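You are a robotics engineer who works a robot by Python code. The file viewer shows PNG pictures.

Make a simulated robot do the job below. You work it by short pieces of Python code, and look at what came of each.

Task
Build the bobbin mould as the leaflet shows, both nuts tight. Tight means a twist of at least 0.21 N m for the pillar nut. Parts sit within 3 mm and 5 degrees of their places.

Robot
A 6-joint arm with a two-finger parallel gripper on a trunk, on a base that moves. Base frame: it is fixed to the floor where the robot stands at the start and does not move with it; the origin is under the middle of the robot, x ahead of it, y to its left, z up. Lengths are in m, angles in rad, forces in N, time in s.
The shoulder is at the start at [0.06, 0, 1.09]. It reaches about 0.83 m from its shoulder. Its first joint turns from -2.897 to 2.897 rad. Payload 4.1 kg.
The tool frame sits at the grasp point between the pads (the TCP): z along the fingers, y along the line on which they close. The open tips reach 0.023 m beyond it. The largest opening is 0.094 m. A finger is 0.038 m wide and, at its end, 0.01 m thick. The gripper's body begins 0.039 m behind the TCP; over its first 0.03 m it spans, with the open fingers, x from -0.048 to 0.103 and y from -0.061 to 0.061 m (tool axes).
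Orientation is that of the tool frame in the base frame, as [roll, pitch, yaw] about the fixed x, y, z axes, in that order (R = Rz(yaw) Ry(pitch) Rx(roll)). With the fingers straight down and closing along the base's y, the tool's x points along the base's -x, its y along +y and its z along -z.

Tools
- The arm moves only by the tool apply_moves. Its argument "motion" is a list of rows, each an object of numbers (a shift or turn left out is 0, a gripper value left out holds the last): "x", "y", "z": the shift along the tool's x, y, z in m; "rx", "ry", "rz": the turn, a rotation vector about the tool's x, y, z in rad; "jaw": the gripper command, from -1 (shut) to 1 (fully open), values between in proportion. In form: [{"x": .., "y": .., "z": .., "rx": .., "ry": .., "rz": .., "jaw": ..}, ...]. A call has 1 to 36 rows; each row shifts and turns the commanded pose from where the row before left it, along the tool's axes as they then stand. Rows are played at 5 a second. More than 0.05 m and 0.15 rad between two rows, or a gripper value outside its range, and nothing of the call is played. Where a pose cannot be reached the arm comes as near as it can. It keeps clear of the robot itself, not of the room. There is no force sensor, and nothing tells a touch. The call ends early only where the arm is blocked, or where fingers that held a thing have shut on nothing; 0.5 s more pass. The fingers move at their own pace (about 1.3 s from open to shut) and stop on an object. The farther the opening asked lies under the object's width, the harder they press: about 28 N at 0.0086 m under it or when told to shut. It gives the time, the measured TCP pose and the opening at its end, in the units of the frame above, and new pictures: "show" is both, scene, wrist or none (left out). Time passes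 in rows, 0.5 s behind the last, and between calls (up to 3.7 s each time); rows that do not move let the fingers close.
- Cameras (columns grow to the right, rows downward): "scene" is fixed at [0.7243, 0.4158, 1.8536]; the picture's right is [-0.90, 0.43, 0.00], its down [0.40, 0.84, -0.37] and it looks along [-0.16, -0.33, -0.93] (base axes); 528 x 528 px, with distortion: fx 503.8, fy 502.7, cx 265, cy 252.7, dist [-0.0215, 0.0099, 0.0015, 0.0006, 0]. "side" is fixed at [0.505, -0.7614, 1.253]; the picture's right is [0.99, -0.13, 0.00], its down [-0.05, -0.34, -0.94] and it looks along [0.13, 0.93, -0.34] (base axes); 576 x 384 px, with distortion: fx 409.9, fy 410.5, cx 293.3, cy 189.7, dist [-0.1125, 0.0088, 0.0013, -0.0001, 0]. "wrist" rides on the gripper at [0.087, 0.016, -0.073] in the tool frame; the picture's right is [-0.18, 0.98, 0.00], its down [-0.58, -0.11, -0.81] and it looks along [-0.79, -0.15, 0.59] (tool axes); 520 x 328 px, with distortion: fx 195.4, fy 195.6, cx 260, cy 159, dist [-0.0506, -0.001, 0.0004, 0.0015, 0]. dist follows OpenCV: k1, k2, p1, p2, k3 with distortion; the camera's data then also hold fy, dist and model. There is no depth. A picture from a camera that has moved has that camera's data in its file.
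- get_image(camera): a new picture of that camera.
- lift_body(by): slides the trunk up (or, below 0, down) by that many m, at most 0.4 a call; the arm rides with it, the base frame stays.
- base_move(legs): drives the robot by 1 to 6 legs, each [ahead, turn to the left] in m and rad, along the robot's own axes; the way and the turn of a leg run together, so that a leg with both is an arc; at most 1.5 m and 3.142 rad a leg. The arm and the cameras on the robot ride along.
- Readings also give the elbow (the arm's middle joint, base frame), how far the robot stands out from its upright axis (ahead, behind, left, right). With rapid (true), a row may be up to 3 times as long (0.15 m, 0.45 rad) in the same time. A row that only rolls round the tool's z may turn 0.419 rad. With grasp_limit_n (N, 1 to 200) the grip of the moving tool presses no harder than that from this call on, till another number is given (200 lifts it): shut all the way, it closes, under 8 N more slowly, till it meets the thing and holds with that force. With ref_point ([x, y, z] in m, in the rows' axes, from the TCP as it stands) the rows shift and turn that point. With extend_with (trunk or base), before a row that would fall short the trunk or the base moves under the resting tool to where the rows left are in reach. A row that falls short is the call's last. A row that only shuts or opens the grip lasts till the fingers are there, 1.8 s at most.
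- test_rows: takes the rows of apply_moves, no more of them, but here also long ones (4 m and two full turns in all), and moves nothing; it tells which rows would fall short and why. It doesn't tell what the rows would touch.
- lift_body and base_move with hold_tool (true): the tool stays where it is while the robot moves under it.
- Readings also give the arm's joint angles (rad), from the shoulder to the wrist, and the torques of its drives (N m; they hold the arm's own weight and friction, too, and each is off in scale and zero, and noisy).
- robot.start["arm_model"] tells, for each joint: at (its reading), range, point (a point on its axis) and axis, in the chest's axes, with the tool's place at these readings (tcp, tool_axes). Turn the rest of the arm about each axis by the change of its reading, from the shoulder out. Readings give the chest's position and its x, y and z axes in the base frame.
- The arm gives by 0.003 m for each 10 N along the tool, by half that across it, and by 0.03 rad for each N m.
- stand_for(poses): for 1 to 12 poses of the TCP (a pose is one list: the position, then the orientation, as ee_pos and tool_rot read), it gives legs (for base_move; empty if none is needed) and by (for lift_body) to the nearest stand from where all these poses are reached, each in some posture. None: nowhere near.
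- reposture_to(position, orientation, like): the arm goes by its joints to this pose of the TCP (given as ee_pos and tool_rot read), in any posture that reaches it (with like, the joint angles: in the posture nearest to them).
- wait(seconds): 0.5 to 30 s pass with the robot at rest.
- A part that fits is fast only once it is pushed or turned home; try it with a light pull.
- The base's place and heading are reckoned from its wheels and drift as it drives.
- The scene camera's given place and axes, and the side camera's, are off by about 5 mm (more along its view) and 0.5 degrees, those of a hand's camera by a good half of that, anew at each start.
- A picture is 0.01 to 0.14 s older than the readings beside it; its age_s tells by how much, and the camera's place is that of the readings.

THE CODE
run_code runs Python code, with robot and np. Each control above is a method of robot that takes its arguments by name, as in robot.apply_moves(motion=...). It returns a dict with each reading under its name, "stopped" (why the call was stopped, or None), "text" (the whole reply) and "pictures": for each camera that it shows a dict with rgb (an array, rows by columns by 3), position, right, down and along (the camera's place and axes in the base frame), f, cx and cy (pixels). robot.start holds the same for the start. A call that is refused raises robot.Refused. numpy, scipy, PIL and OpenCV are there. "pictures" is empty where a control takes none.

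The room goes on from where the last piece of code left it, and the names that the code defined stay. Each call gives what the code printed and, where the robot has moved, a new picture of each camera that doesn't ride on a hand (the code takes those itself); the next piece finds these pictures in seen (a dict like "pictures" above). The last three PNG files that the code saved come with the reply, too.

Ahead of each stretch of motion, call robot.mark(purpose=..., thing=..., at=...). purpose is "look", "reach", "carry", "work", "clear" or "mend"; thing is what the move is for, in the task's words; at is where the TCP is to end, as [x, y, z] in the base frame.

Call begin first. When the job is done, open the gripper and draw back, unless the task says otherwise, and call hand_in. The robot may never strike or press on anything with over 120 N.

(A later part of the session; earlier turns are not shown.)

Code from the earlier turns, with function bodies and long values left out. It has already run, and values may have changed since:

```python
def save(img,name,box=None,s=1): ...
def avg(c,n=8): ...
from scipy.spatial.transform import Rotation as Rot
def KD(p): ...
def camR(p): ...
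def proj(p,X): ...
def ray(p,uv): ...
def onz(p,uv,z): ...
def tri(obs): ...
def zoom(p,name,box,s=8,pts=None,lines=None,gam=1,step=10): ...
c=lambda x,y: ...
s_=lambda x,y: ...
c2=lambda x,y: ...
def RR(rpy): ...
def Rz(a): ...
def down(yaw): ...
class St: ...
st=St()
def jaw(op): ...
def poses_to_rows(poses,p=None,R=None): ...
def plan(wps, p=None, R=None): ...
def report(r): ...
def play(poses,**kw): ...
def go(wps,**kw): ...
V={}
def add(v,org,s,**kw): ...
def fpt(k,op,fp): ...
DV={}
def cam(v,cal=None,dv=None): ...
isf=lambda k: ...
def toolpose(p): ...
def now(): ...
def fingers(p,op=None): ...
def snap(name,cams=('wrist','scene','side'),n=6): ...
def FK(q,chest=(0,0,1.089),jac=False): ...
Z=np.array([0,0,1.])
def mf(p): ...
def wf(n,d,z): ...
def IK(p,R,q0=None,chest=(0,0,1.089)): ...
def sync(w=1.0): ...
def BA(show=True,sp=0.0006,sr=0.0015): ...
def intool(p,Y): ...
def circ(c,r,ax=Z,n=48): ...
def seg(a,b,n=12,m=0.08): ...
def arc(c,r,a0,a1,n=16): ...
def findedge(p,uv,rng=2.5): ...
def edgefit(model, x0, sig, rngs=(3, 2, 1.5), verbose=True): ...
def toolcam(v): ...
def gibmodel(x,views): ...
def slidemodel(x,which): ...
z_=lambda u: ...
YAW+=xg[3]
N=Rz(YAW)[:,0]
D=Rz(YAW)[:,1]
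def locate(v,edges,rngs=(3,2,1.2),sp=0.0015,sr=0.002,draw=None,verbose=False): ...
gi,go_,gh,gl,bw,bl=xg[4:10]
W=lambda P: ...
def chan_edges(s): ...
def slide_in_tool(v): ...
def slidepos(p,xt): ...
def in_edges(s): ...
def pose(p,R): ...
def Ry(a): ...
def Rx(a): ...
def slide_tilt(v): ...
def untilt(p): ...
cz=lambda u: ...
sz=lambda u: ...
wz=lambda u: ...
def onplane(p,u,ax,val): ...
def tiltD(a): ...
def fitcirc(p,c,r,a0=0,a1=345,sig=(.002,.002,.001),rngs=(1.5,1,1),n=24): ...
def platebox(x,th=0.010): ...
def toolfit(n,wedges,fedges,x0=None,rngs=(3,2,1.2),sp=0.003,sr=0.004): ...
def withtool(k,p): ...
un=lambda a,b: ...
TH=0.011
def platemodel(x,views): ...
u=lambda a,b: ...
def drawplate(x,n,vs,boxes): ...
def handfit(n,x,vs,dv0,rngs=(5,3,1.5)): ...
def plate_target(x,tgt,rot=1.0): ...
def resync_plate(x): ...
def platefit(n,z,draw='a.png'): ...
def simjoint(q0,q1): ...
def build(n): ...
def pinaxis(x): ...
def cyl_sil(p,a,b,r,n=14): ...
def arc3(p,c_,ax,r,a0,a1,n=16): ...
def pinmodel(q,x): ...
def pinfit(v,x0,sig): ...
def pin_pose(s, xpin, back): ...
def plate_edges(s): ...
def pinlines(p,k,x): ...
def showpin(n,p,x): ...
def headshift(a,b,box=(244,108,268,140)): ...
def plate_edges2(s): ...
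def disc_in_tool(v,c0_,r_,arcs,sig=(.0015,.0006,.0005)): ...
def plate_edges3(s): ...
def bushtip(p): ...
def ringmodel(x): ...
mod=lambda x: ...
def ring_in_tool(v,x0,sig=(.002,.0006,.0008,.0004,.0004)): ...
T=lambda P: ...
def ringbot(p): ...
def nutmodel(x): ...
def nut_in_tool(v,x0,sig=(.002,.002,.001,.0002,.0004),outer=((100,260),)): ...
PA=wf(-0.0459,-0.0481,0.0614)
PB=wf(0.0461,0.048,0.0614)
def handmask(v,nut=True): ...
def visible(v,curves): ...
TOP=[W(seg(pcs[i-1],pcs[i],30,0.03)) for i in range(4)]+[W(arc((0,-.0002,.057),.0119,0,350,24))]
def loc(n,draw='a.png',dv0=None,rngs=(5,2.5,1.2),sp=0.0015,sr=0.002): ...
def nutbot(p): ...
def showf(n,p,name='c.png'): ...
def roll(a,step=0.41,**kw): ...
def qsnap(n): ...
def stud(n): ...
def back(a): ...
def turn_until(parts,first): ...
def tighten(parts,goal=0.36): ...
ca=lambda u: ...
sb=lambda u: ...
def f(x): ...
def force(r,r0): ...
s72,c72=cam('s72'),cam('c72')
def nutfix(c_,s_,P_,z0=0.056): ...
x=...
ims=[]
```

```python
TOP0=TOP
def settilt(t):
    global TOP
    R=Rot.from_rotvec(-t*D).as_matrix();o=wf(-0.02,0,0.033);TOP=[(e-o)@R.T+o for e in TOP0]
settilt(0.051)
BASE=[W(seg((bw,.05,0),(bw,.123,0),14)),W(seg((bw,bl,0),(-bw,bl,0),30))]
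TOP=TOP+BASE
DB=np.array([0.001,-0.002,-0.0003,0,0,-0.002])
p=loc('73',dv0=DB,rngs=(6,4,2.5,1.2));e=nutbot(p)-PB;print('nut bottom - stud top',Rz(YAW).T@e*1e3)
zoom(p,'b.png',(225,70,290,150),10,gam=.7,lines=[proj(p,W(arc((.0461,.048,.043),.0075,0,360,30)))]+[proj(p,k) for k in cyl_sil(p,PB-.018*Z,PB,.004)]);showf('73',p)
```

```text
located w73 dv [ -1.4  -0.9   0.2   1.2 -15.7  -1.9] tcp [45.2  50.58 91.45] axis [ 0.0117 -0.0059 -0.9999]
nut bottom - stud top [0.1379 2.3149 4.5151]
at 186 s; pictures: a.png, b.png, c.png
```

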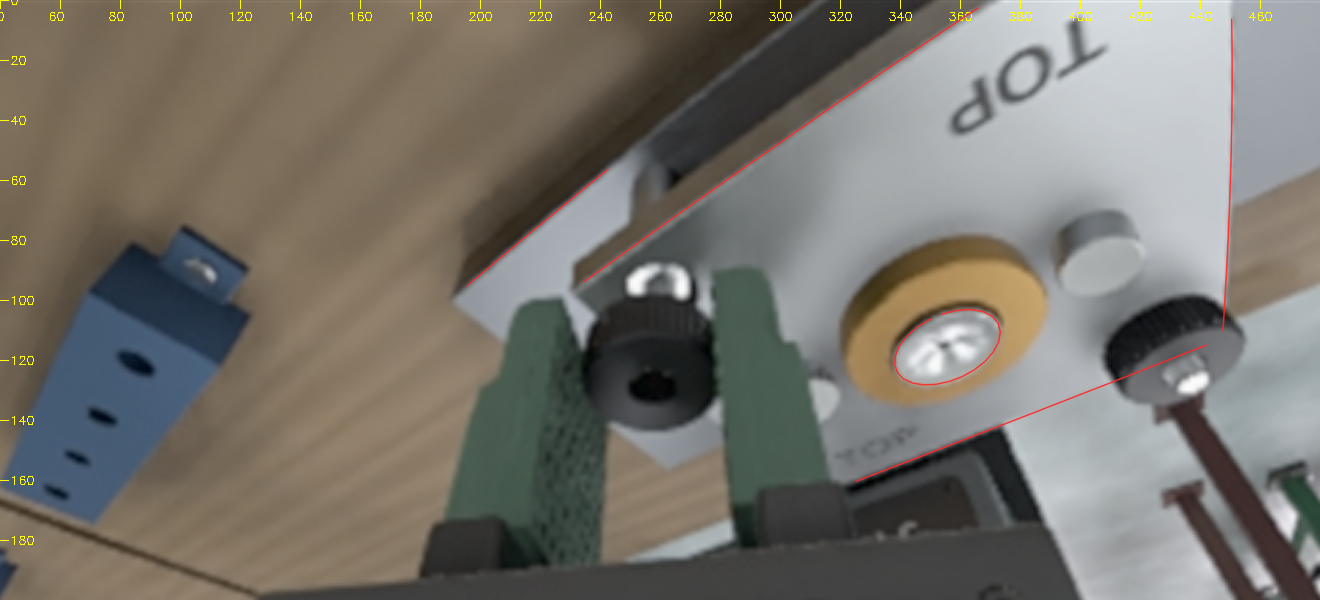

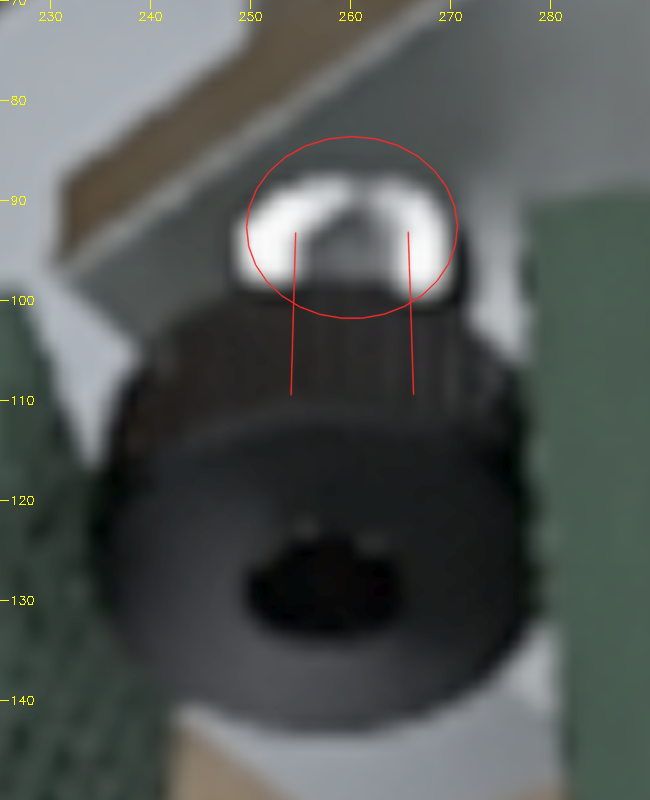

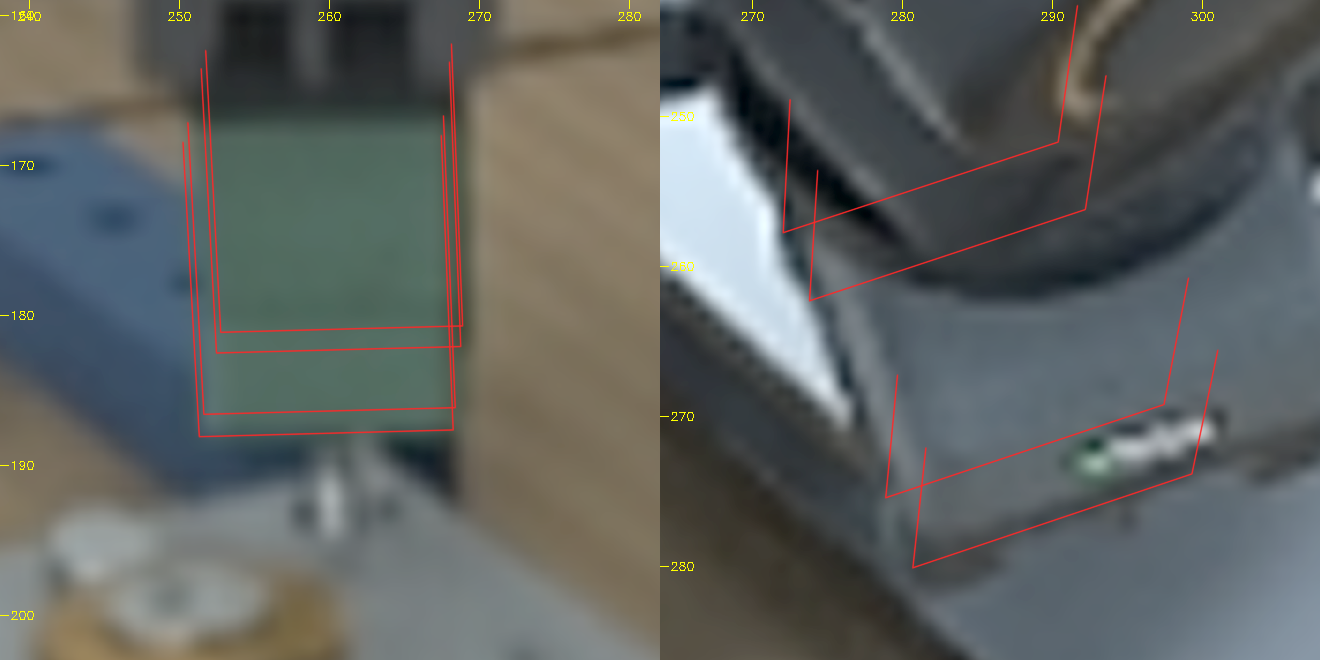

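```python
def loc2(n,t0,dv0,draw='a.png',st_=0.01):
    v='w'+n;DV[v]=np.array(dv0);o=wf(-0.02,0,0.033)
    R0=Rot.from_rotvec(-t0*D).as_matrix();E=visible(v,[(e-o)@R0.T+o for e in TOP0]);EB=visible(v,BASE) if BASE else []
    def mod(x):
        p=cam(v,dv={v:x[:6]});R=Rot.from_rotvec(-x[6]*D).as_matrix();return [(p,(e-o)@R.T+o) for e in E]+[(p,e) for e in EB]
    x=edgefit(mod,np.r_[dv0,0],[.002]*3+[.001,.001,.003,st_],(6,4,2.5,1.2),False);DV[v]=x[:6];p=cam(v)
    print('  located',v,'dv',np.round(x[:6]*1e3,1),'tilt',round(t0+x[6],4),'tcp',np.round(mf(p['tp'])*1e3,2))
    if draw: zoom(p,draw,(40,0,480,200),3,lines=[proj(*m) for m in mod(x)],gam=.7,step=20)
    return p
DB=np.array([0,-0.001,-0.0003,0,0,-0.002])
p=loc2('73',0.045,DB);e=nutbot(p)-PB;print(Rz(YAW).T@e*1e3)
st.p=p['tp'].copy()
r=go([(st.p-0.9*e*[1,1,0]-0.002*Z,None,None,0.004)]);snap('74');p=loc2('74',0.045,DB);e=nutbot(p)-PB;print(Rz(YAW).T@e*1e3);showf('74',p)
assert np.linalg.norm(e[:2])<0.0016
rfree=r;st.p=p['tp'].copy();a=st.p-0.7*e*[1,1,0]
r=go([(a-0.0007*Z,None,None,0.003),(a-(e[2]+0.004)*Z,None,None,0.002)]);F=force(r,rfree);snap('75');p=loc2('75',0.045,DB);e=nutbot(p)-PB;print(Rz(YAW).T@e*1e3)
headshift('w74','w75')
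```

```text
located w73 dv [-0.3 -0.6 -0.3 -0.4 -0.3 -1.6] tilt 0.0328 tcp [46.39 50.44 90.94]
[0.9535 2.2823 3.9961]
t 186.1 stop None pos [0.5499, 0.1334, 0.9617] err mm [-1.3  0.9 -0.7] rot err [-0.0046  0.0005  0.0011] open 0.0272
  q [0.19, 0.246, 0.0, 2.238, -0.005, 0.658, -2.852] tau [-0.18, -11.05, 0.15, -6.49, 0.09, 0.0, 0.0] chest [0.1539, 0.0515, 1.0897]
  rest [0.5514 0.1333 0.9618] err mm [ 0.3  0.7 -0.6] rot [-0.0038 -0.      0.0012]
  located w74 dv [-1.  -1.   0.8 -0.6 -0.2 -2.6] tilt 0.0386 tcp [44.76 48.4  89.12]
[-0.6308  0.1812  2.1797]
t 187.4 stop None pos [0.5511, 0.1341, 0.9552] err mm [ 0.2  1.8 -1.2] rot err [-0.0032  0.0034  0.0021] open 0.0272
  q [0.19, 0.262, 0.0, 2.239, -0.005, 0.644, -2.85] tau [0.5, -10.56, 0.27, -8.09, -0.01, -0.33, -0.02] chest [0.1537, 0.0517, 1.0896]
  push (n,d,z) N [ 2.  -1.9  0.8] dtau [ 0.68  0.49  0.12 -1.6  -0.1  -0.33 -0.02]
  rest [0.55   0.1345 0.9574] err mm [-0.9  2.2  1. ] rot [-0.0029  0.0043  0.0013]
  located w75 dv [ 0.5 -1.6 -0.4 -0.3 -0.2 -3.3] tilt 0.0399 tcp [45.1  48.93 83.52]
[-0.3802  0.7813 -3.4289]
at 187 s; pictures: scene, side, c.png, a.png, b.png
```

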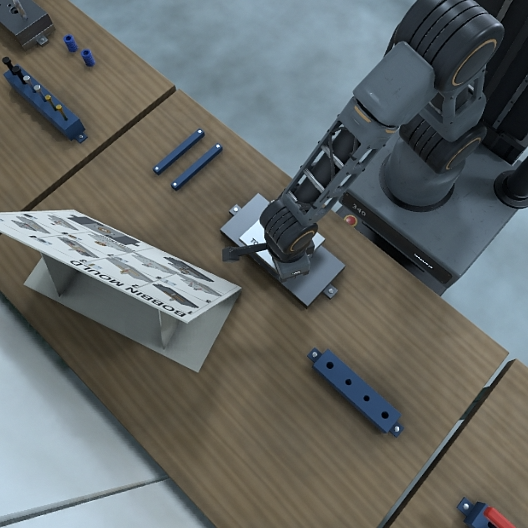

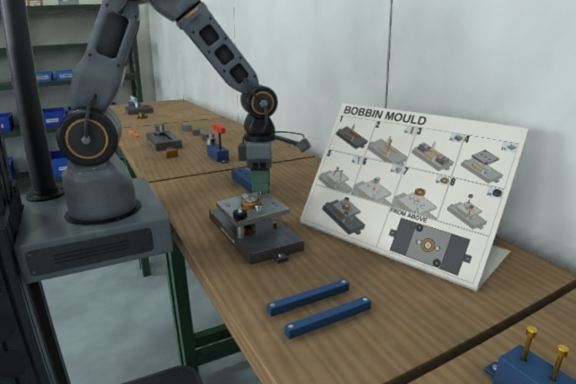

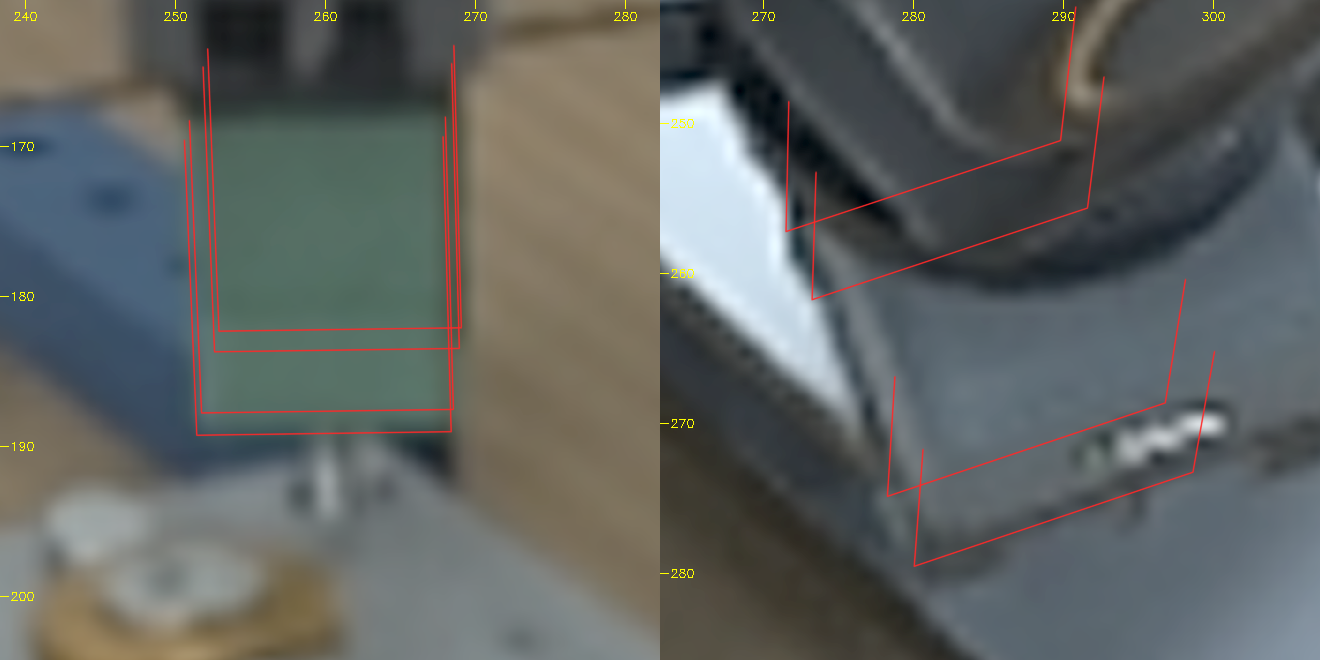

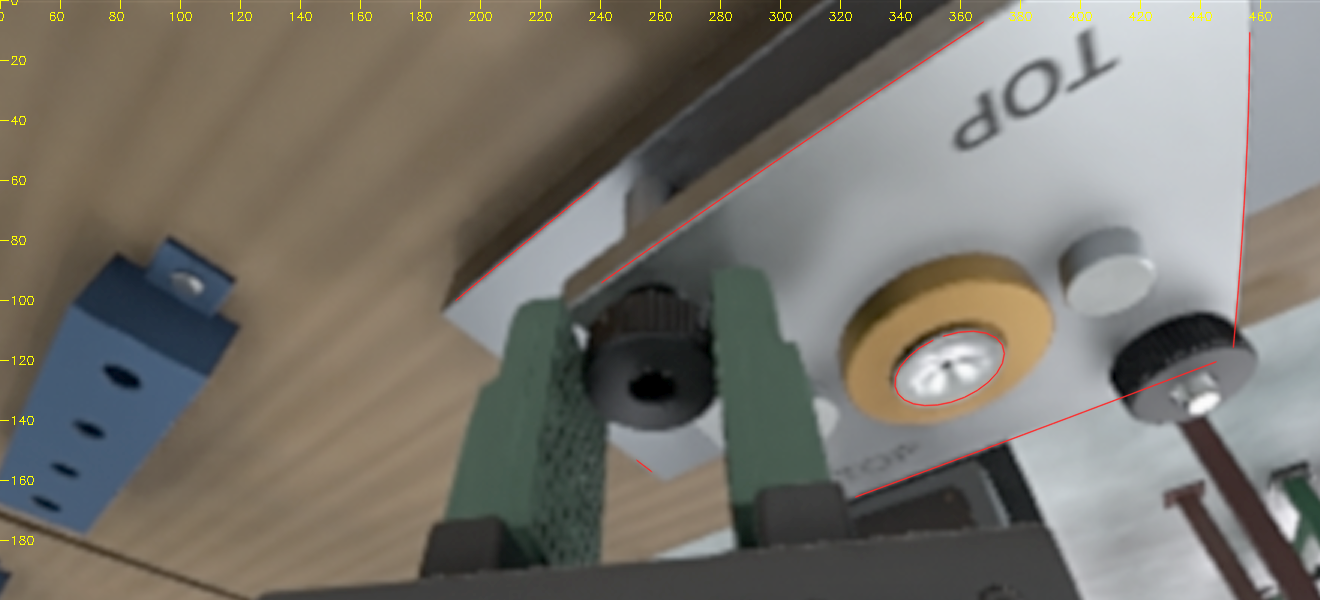

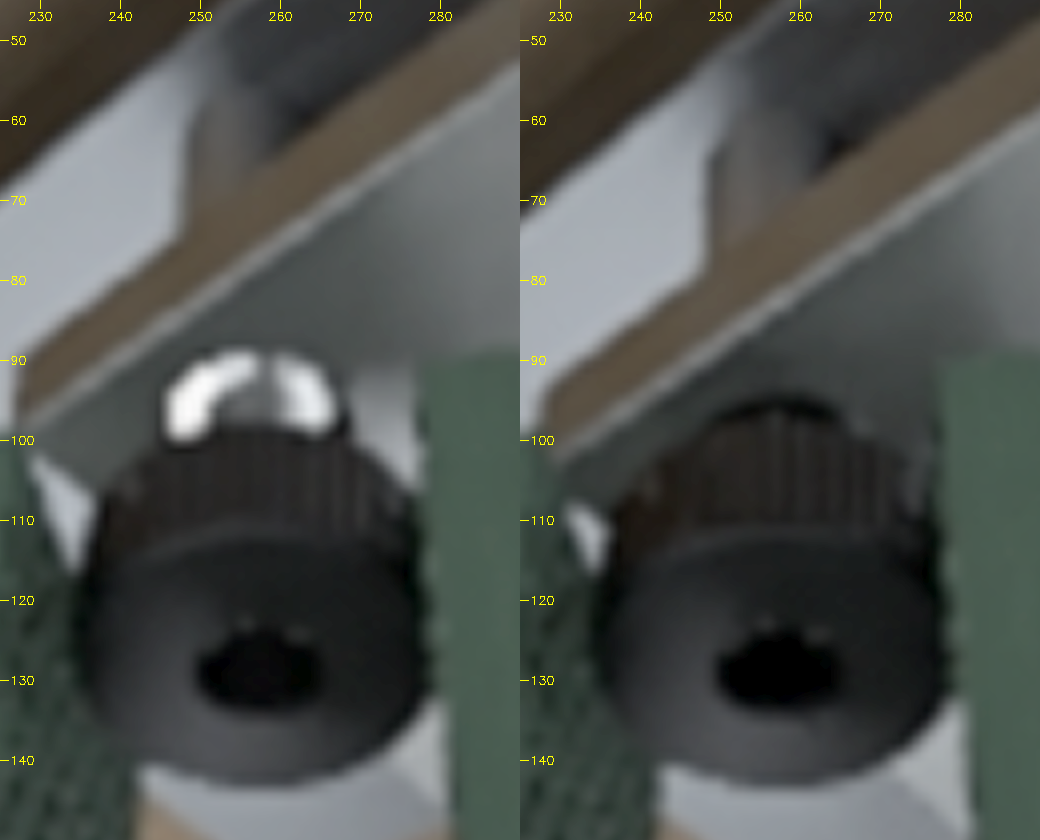

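```python
robot.mark(purpose='work',thing='second pillar nut',at=list(wf(.0461,.048,0.074)))
r=go([(st.p-0.0102*Z-0.0002*N+0.0001*D,None,None,0.0035)]);F=force(r,rfree);snap('76');p=loc2('76',0.042,DB);e=nutbot(p)-PB;print(Rz(YAW).T@e*1e3);stud('76')
assert e[2]<-0.011
r=play(roll(4.1,0.415));force(r,rfree);snap('77');stud('77');headshift('w76','w77')
```

```text
t 188.2 stop None pos [0.5491, 0.1336, 0.9475] err mm [-1.6  1.3  1.3] rot err [-0.0024  0.0023  0.0011] open 0.0272
  q [0.19, 0.284, 0.0, 2.244, -0.003, 0.616, -2.852] tau [-0.52, -8.72, 0.27, -5.44, 0.01, -0.26, 0.05] chest [0.1535, 0.0518, 1.0898]
  push (n,d,z) N [ 1.4 -0.1 -7.4] dtau [-0.34  2.33  0.12  1.05 -0.08 -0.26  0.05]
  rest [0.5502 0.1337 0.9495] err mm [-0.5  1.4  3.3] rot [-0.0027  0.002   0.0016]
  located w76 dv [-0.2 -0.5 -1.5 -0.2 -0.1 -4.2] tilt 0.0385 tcp [44.65 49.45 74.58]
[ -0.7805   1.2836 -12.3625]
  stud px [256.93 135.17] z in tool 9.23
t 190.7 stop None pos [0.5513, 0.1345, 0.9476] err mm [0.6 2.2 1.4] rot err [-0.0014 -0.0037  0.0029] open 0.0272
  q [0.192, 0.288, 0.0, 2.243, -0.002, 0.609, 1.246] tau [-1.26, -11.0, 0.36, -5.6, 0.55, 0.12, 0.02] chest [0.1539, 0.0511, 1.0897]
  push (n,d,z) N [-0.2  3.8 -1.3] dtau [-1.08  0.05  0.21  0.89  0.46  0.12  0.02]
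  rest [0.5516 0.1331 0.9477] err mm [1.  0.8 1.5] rot [-0.0019 -0.0033  0.0008]
  stud px [257.38 136.39] z in tool 8.2
at 191 s; pictures: scene, side, a.png, b.png
```

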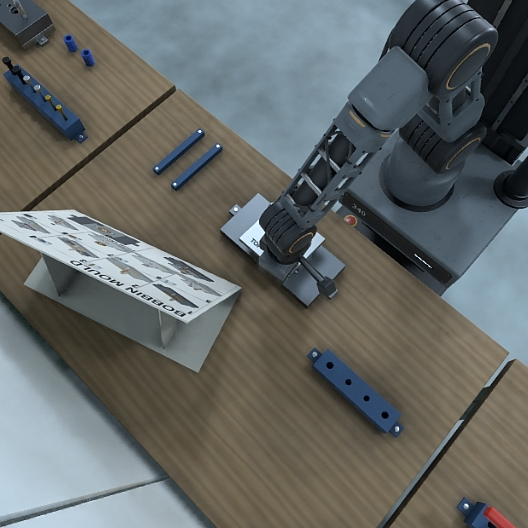

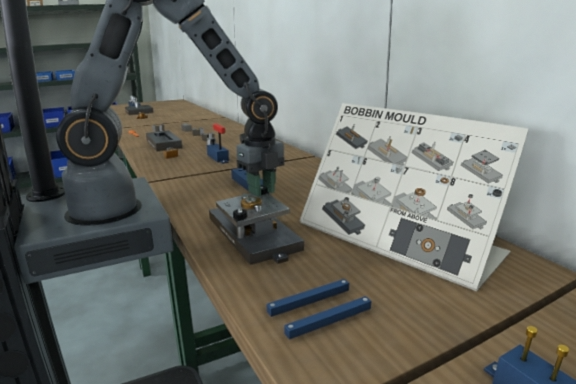

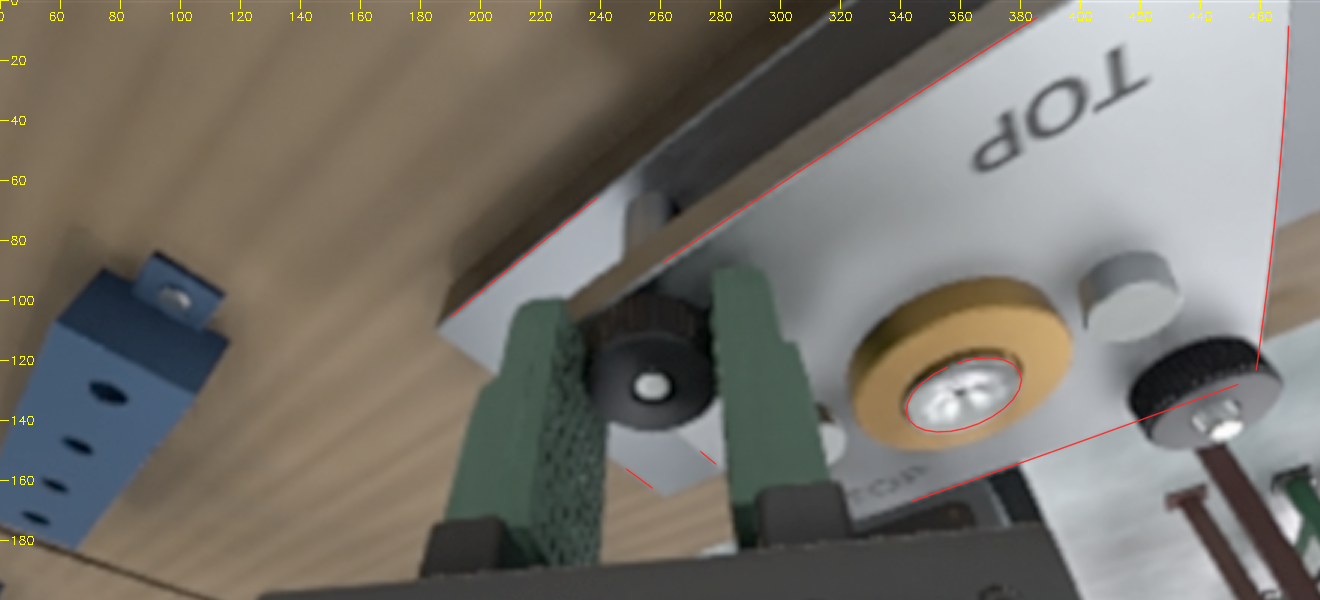

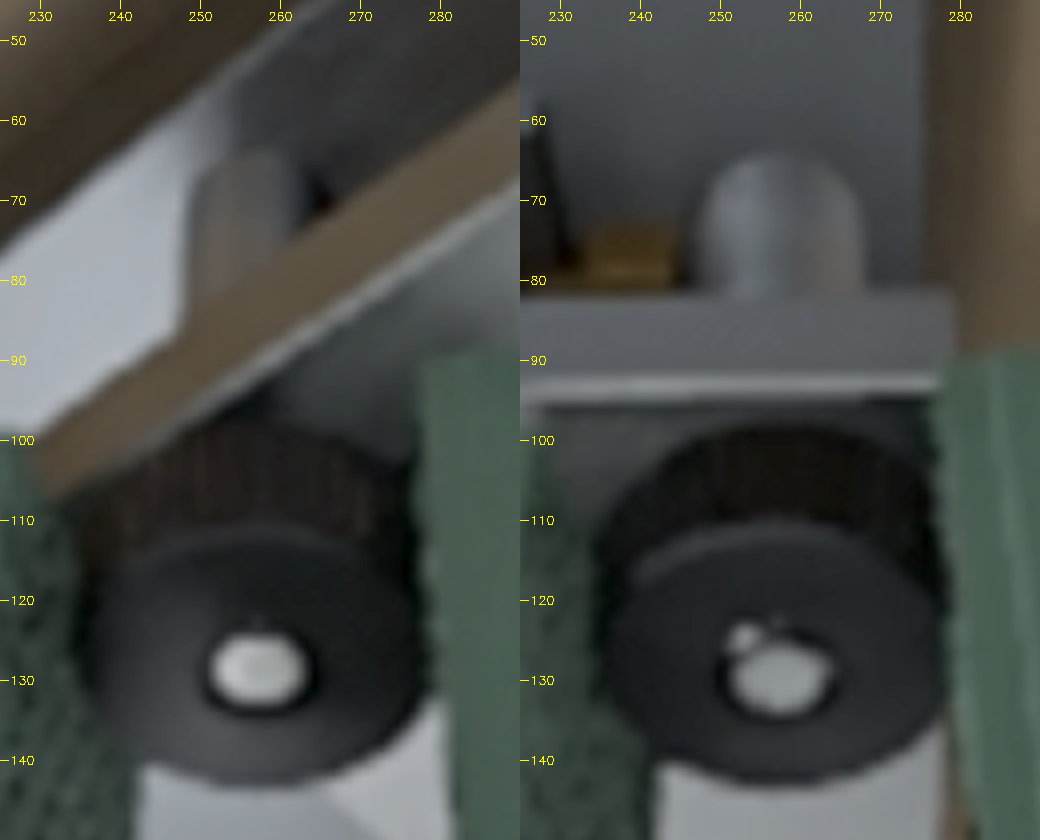

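```python
st.p=wf(0.0458,0.0485,0.0728);PBcmd=st.p.copy()
robot.mark(purpose='mend',thing='first pillar nut',at=list(wf(-.0459,-.0481,0.071)))
R1=Rz(-0.85)@st.R
poses=[(st.p,st.R,0.038)]+plan([(st.p+0.024*Z,None,None,0.024),(wf(-.0459,-.0481,0.097),R1,None,0.03),(wf(-.0459,-.0481,0.083),None,None,0.014)])
t=robot.test_rows(motion=poses_to_rows(poses)+[{'z':0.012}]+[{'rz':-0.4}]*11)['text'];print(t);assert 'every row' in t
r=play(poses);snap('78')
BASE=[W(seg((-bw,-.123,0),(-bw,.1,0),40)),W(seg((-bw,-bl,0),(-.03,-bl,0),8))]
p=loc2('78',0.042,DB);print(Rz(YAW).T@(p['tp']-PA)*1e3)
zoom(p,'b.png',(225,85,290,150),10,gam=.6,lines=[proj(p,arc(PA,.003,0,360,20)),proj(p,arc(PA-.006*Z,.0138,0,360,40))])
```

```text
every row is in reach
t 193.3 stop None pos [0.5002, 0.01, 0.9575] err mm [-0.1  0.3  1.1] rot err [0.0024 0.0008 0.0069] open 0.0381
  q [0.585, 0.141, 0.0, 2.412, 0.003, 0.59, 1.693] tau [-0.24, -8.85, 0.41, -6.52, 0.08, 0.09, 0.01] chest [0.154, 0.0515, 1.0897]
  rest [0.5007 0.0107 0.9575] err mm [0.4 0.9 1.1] rot [0.0019 0.001  0.0087]
  located w78 dv [-0.8 -2.3 -0.3 -0.5 -0.1 -5.3] tilt 0.0456 tcp [-46.74 -49.29  83.8 ]
[-0.8441 -1.1889 22.3966]
at 193 s; pictures: scene, side, a.png, b.png
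```

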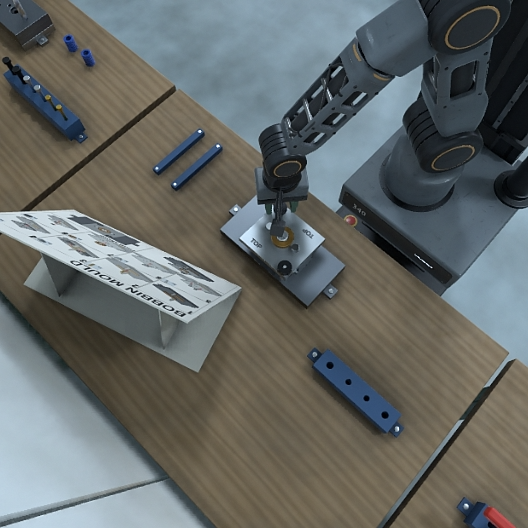

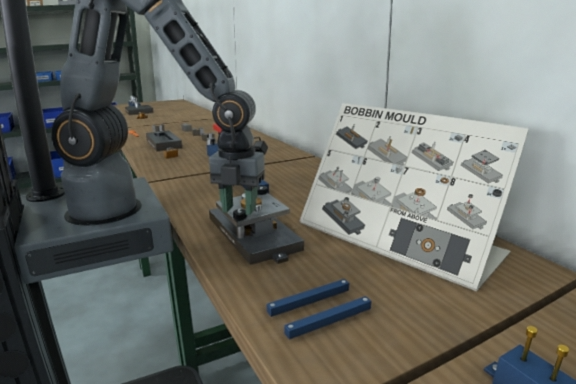

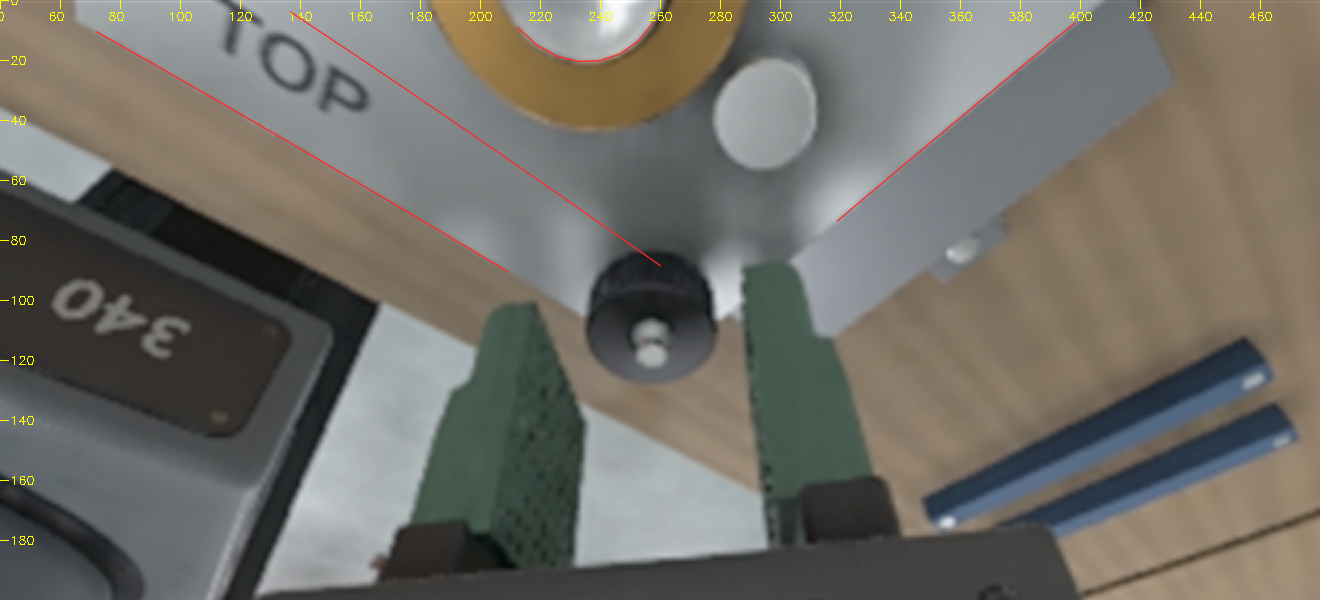

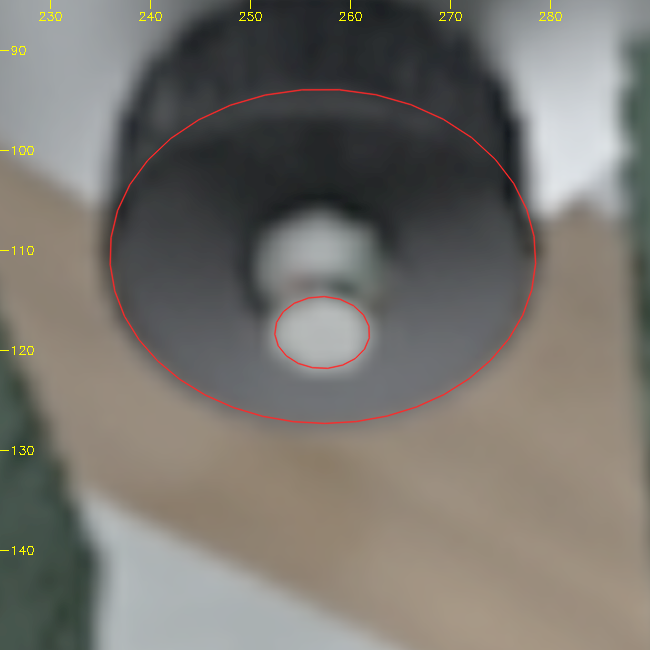

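```python
st.p=p['tp'].copy();BASE=[]
g=wf(-.0461,-.0484,0.0705)
poses=plan([(g,None,None,0.007)])+[(g,st.R,None),(g,st.R,0.0)]+[(g,st.R@Rz(-3.7*i/9),None) for i in range(1,10)]
r=play(poses);snap('79');p=loc2('79',0.005,DB)
def tiltfix(n,ce='fl',se='fr',t0=-0.005):
    vs=[('c'+n,ce),('s'+n,se)]
    x=edgefit(lambda x:platemodel(x,vs),[0,0,0.0442,0.002,0.004,t0,TH],[.0005,.0005,.0007,.003,.003,.03,.0002],(1.2,1,1),False);print('  plate',x);return x
tiltfix('79')
save(np.hstack([zoom(V[k],None,(235,180,295,240),7,gam=.7) for k in ('s62','s78','s79')]),'b.png')
```

```text
t 196.9 stop None pos [0.5009, 0.0113, 0.9455] err mm [0.7 1.9 1.6] rot err [ 0.0001 -0.0006  0.0061] open 0.0268
  q [0.576, 0.18, 0.0, 2.417, -0.002, 0.545, -1.991] tau [-0.44, -8.74, 0.46, -4.51, 0.08, 0.08, -0.06] chest [0.1537, 0.0516, 1.0897]
  rest [0.4991 0.0114 0.9448] err mm [-1.1  2.   0.8] rot [ 0.0008 -0.0007  0.0065]
  located w79 dv [ 0.8 -1.1  0.4 -0.   0.  -2.7] tilt 0.0101 tcp [-46.02 -47.45  71.73]
  plate [ 0.0002 -0.0006  0.0438  0.0029  0.0014 -0.0041  0.011 ]
at 197 s; pictures: scene, side, a.png, b.png
```

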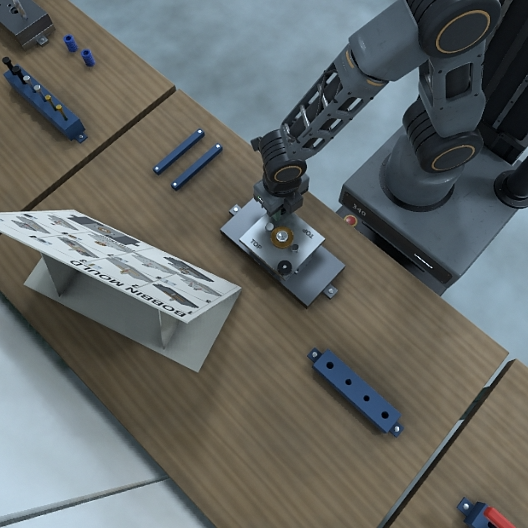

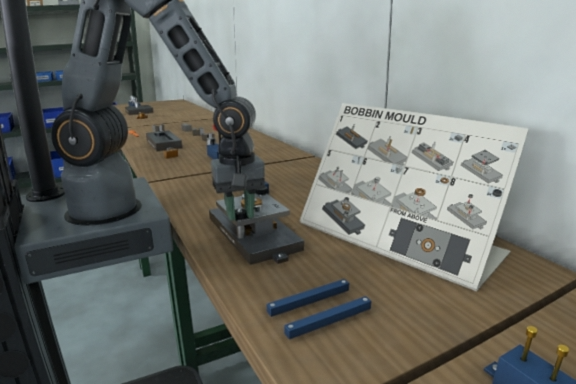

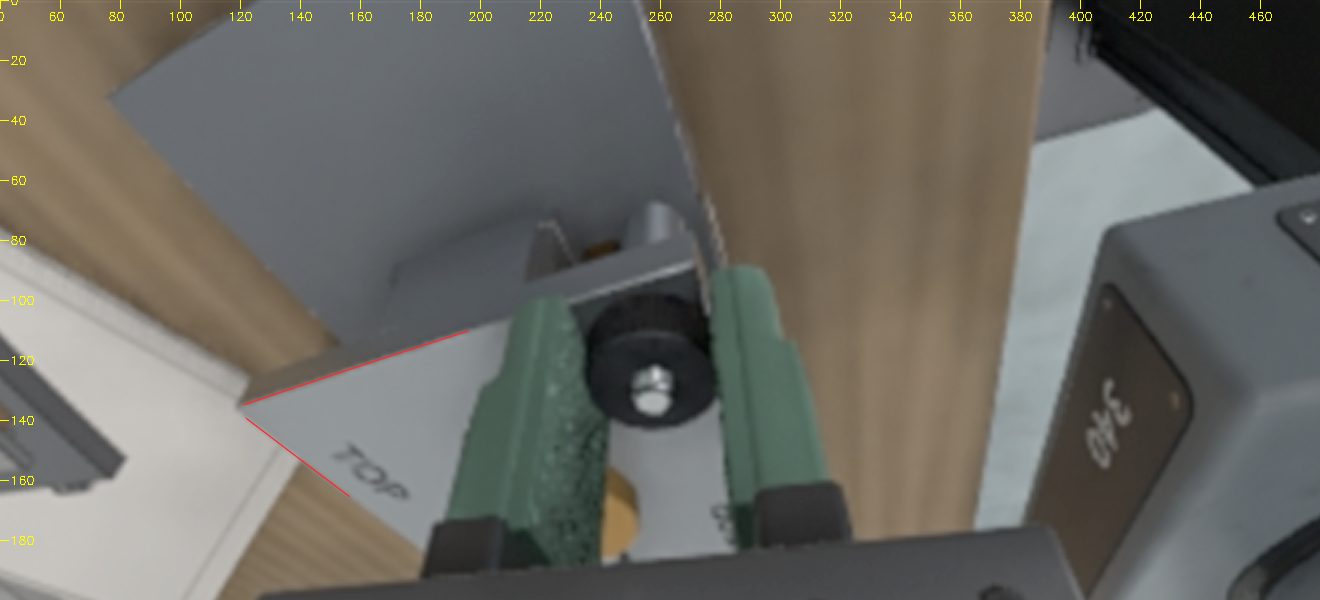

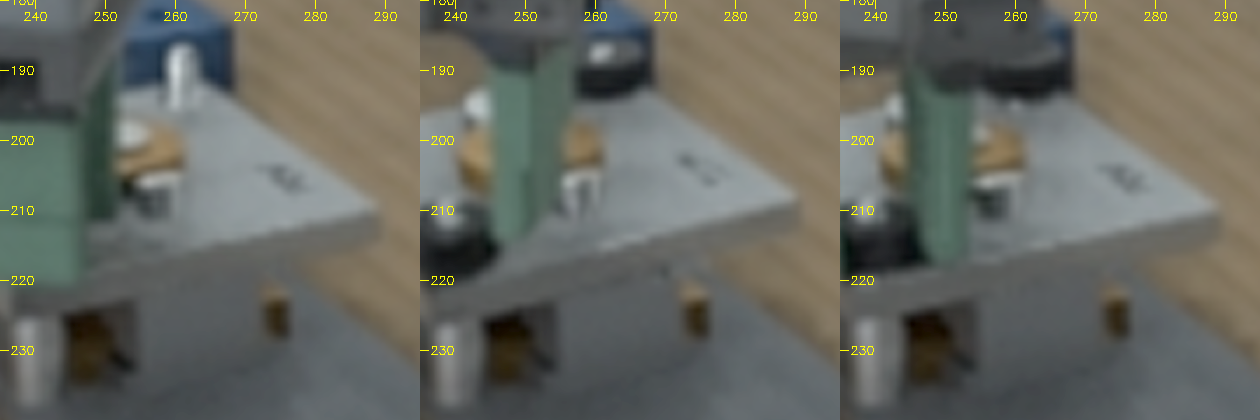

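```python
print(st.p, mf(st.p), st.R, st.last.keys() if hasattr(st.last,'keys') else st.last)
print(PA,PB,PBcmd)
```

```text
[0.5002 0.0094 0.9439] [-0.0461 -0.0484  0.0705] [[ 0.2082 -0.9781  0.    ]
 [-0.9781 -0.2082  0.    ]
 [ 0.      0.     -1.    ]] dict_keys(['stopped', 'text', 't', 'ee_pos', 'tool_rot', 'opening', 'joint angles', 'joint torques', 'elbow', "joints allow a turn about the tool's z of", 'trunk travel left (down, up)', 'robot x, y, heading', 'stands out', 'chest position', 'chest axes', 'pictures'])
[0.5003 0.0097 0.9348] [0.5518 0.1324 0.9348] [0.5514 0.1327 0.9462]
at 197 s; pictures: none, as the robot has not moved
```

```python
robot.mark(purpose='reach',thing='pillar nut',at=list(map(float,wf(0.0458,0.0485,0.0705))))
yaw0=np.arctan2(-st.R[1,0],-st.R[0,0]);print(yaw0)
p0=st.p.copy()
ps=[(st.p,st.R,0.038)]+plan([(wf(-.0461,-.0484,0.097),down(yaw0+0.28),None,0.014),(wf(0.0458,0.0485,0.097),down(yaw0+1.12),None,0.025),(wf(0.0458,0.0485,0.083),down(yaw0+1.25),None,0.014)])
print(len(ps))
r=play(ps);snap('80')
p=loc2('80',-0.004,DB)
```

```text
1.7805136165700608
10
t 200.0 stop None pos [0.5522, 0.1359, 0.9559] err mm [ 0.8  3.2 -0.5] rot err [ 0.0006 -0.0001  0.0061] open 0.0375
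  q [0.188, 0.267, 0.0, 2.236, 0.002, 0.639, -2.857] tau [-0.42, -10.63, 0.05, -6.71, 0.03, 0.17, 0.02] chest [0.1536, 0.0516, 1.0897]
  rest [0.5507 0.1354 0.9562] err mm [-0.6  2.7 -0.3] rot [ 0.0014 -0.0008  0.004 ]
  located w80 dv [ 0.8 -1.6  0.1  0.  -0.  -3.5] tilt -0.0083 tcp [46.31 49.48 82.85]
at 200 s; pictures: scene, side, a.png
```

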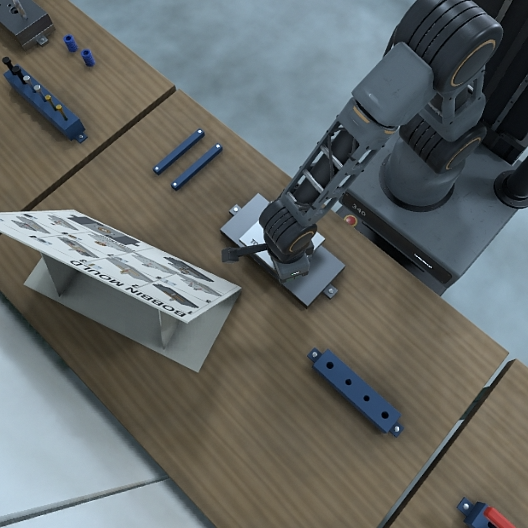

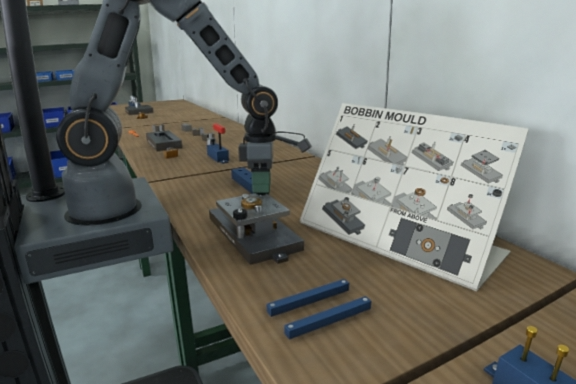

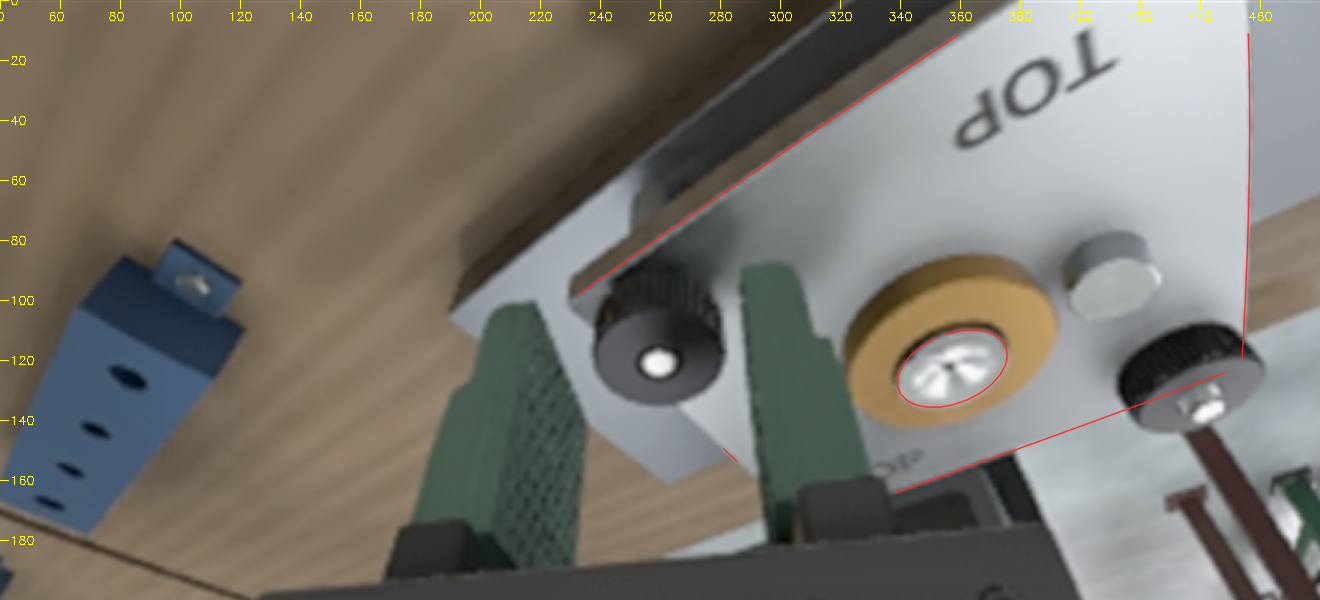

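```python
PB2=lambda z: wf(0.0457,0.0478,z)
r0=go([(PB2(0.0718),None,None,0.012)])
robot.mark(purpose='work',thing='pillar nut',at=list(map(float,PB2(0.0707))))
def screw(a,step=0.415):
    n=int(np.ceil(abs(a)/step));return [(st.p-Z*0.0002*a*i/n,st.R@Rz(a*i/n),None) for i in range(1,n+1)]
try:
    print(robot.test_rows(motion=poses_to_rows(screw(5.7)))['text'][:400])
except Exception as e: print(e)
qsnap('81');p=loc2('81',-0.004,DV['w80'])
```

```text
t 200.7 stop None pos [0.5501, 0.1345, 0.9447] err mm [-1.4  2.4 -0.5] rot err [0.0008 0.0019 0.0041] open 0.0375
  q [0.188, 0.295, 0.0, 2.241, 0.002, 0.606, -2.855] tau [-0.7, -10.73, 0.35, -6.54, 0.06, -0.06, 0.07] chest [0.1536, 0.0515, 1.0897]
every row is in reach
  rest [0.5496 0.1343 0.9455] err mm [-2.   2.3  0.3] rot [0.0009 0.0023 0.0013]
  located w81 dv [ 2.  -0.6 -0.6 -1.4 -0.4 -5.6] tilt -0.0067 tcp [46.33 49.35 71.52]
at 201 s; pictures: scene, side, a.png
```

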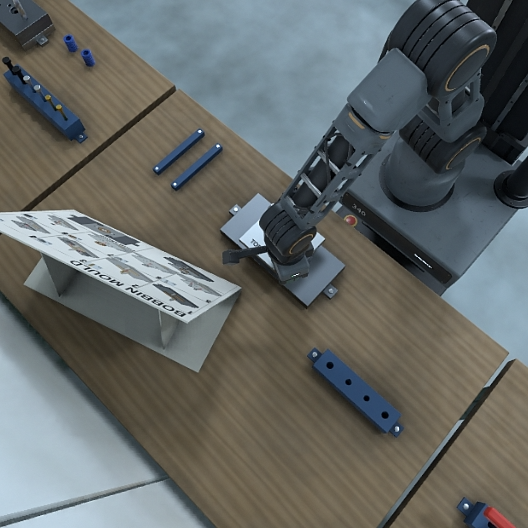

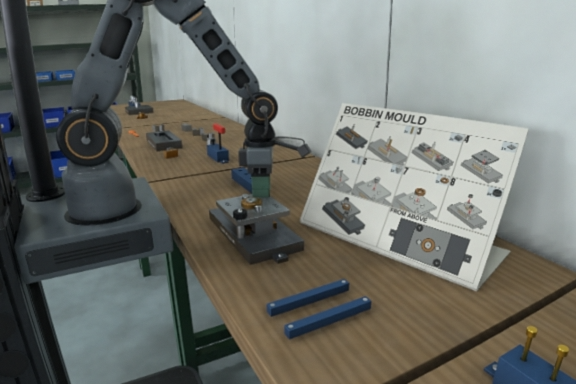

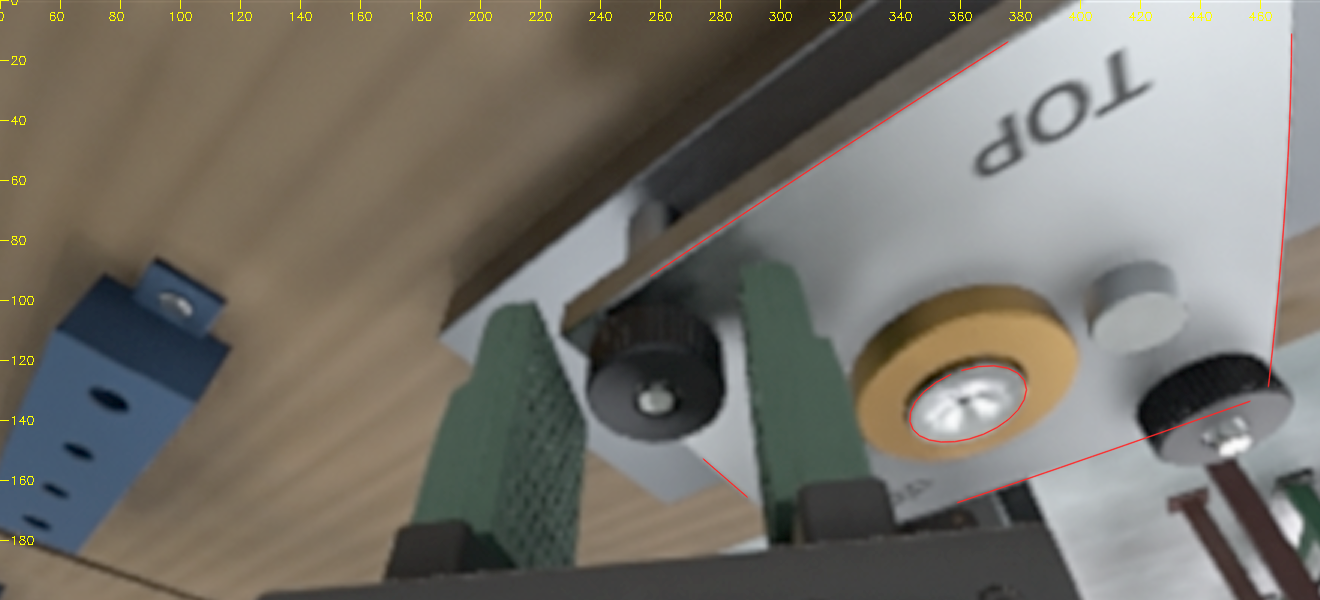

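```python
r=play([(st.p,st.R,0.0)]+screw(5.7));force(r,r0);snap('82')
totB=4.1+5.7
print(nutfix(cam('c82'),cam('s82'),mf(PA)))
zoom(V['w82'],'a.png',(40,0,480,200),3,gam=.7,step=20)
```

```text
t 204.7 stop None pos [0.5516, 0.1339, 0.9426] err mm [ 0.1  1.8 -1.5] rot err [-0.0023  0.0011  0.0009] open 0.0264
  q [0.19, 0.3, 0.0, 2.241, -0.003, 0.604, 2.848] tau [-0.61, -11.29, 0.3, -8.71, 0.16, -0.4, 0.04] chest [0.1535, 0.0514, 1.0897]
  push (n,d,z) N [ 2.4 -0.2  3.4] dtau [ 0.09 -0.56 -0.05 -2.17  0.1  -0.34 -0.03]
  rest [0.5523 0.1339 0.9448] err mm [0.8 1.9 0.7] rot [-0.0009  0.0031  0.0016]
fit [0.057] 
 sd [0.0002] rms px 0.20841910233362362
[0.057]
at 205 s; pictures: scene, side, a.png
```

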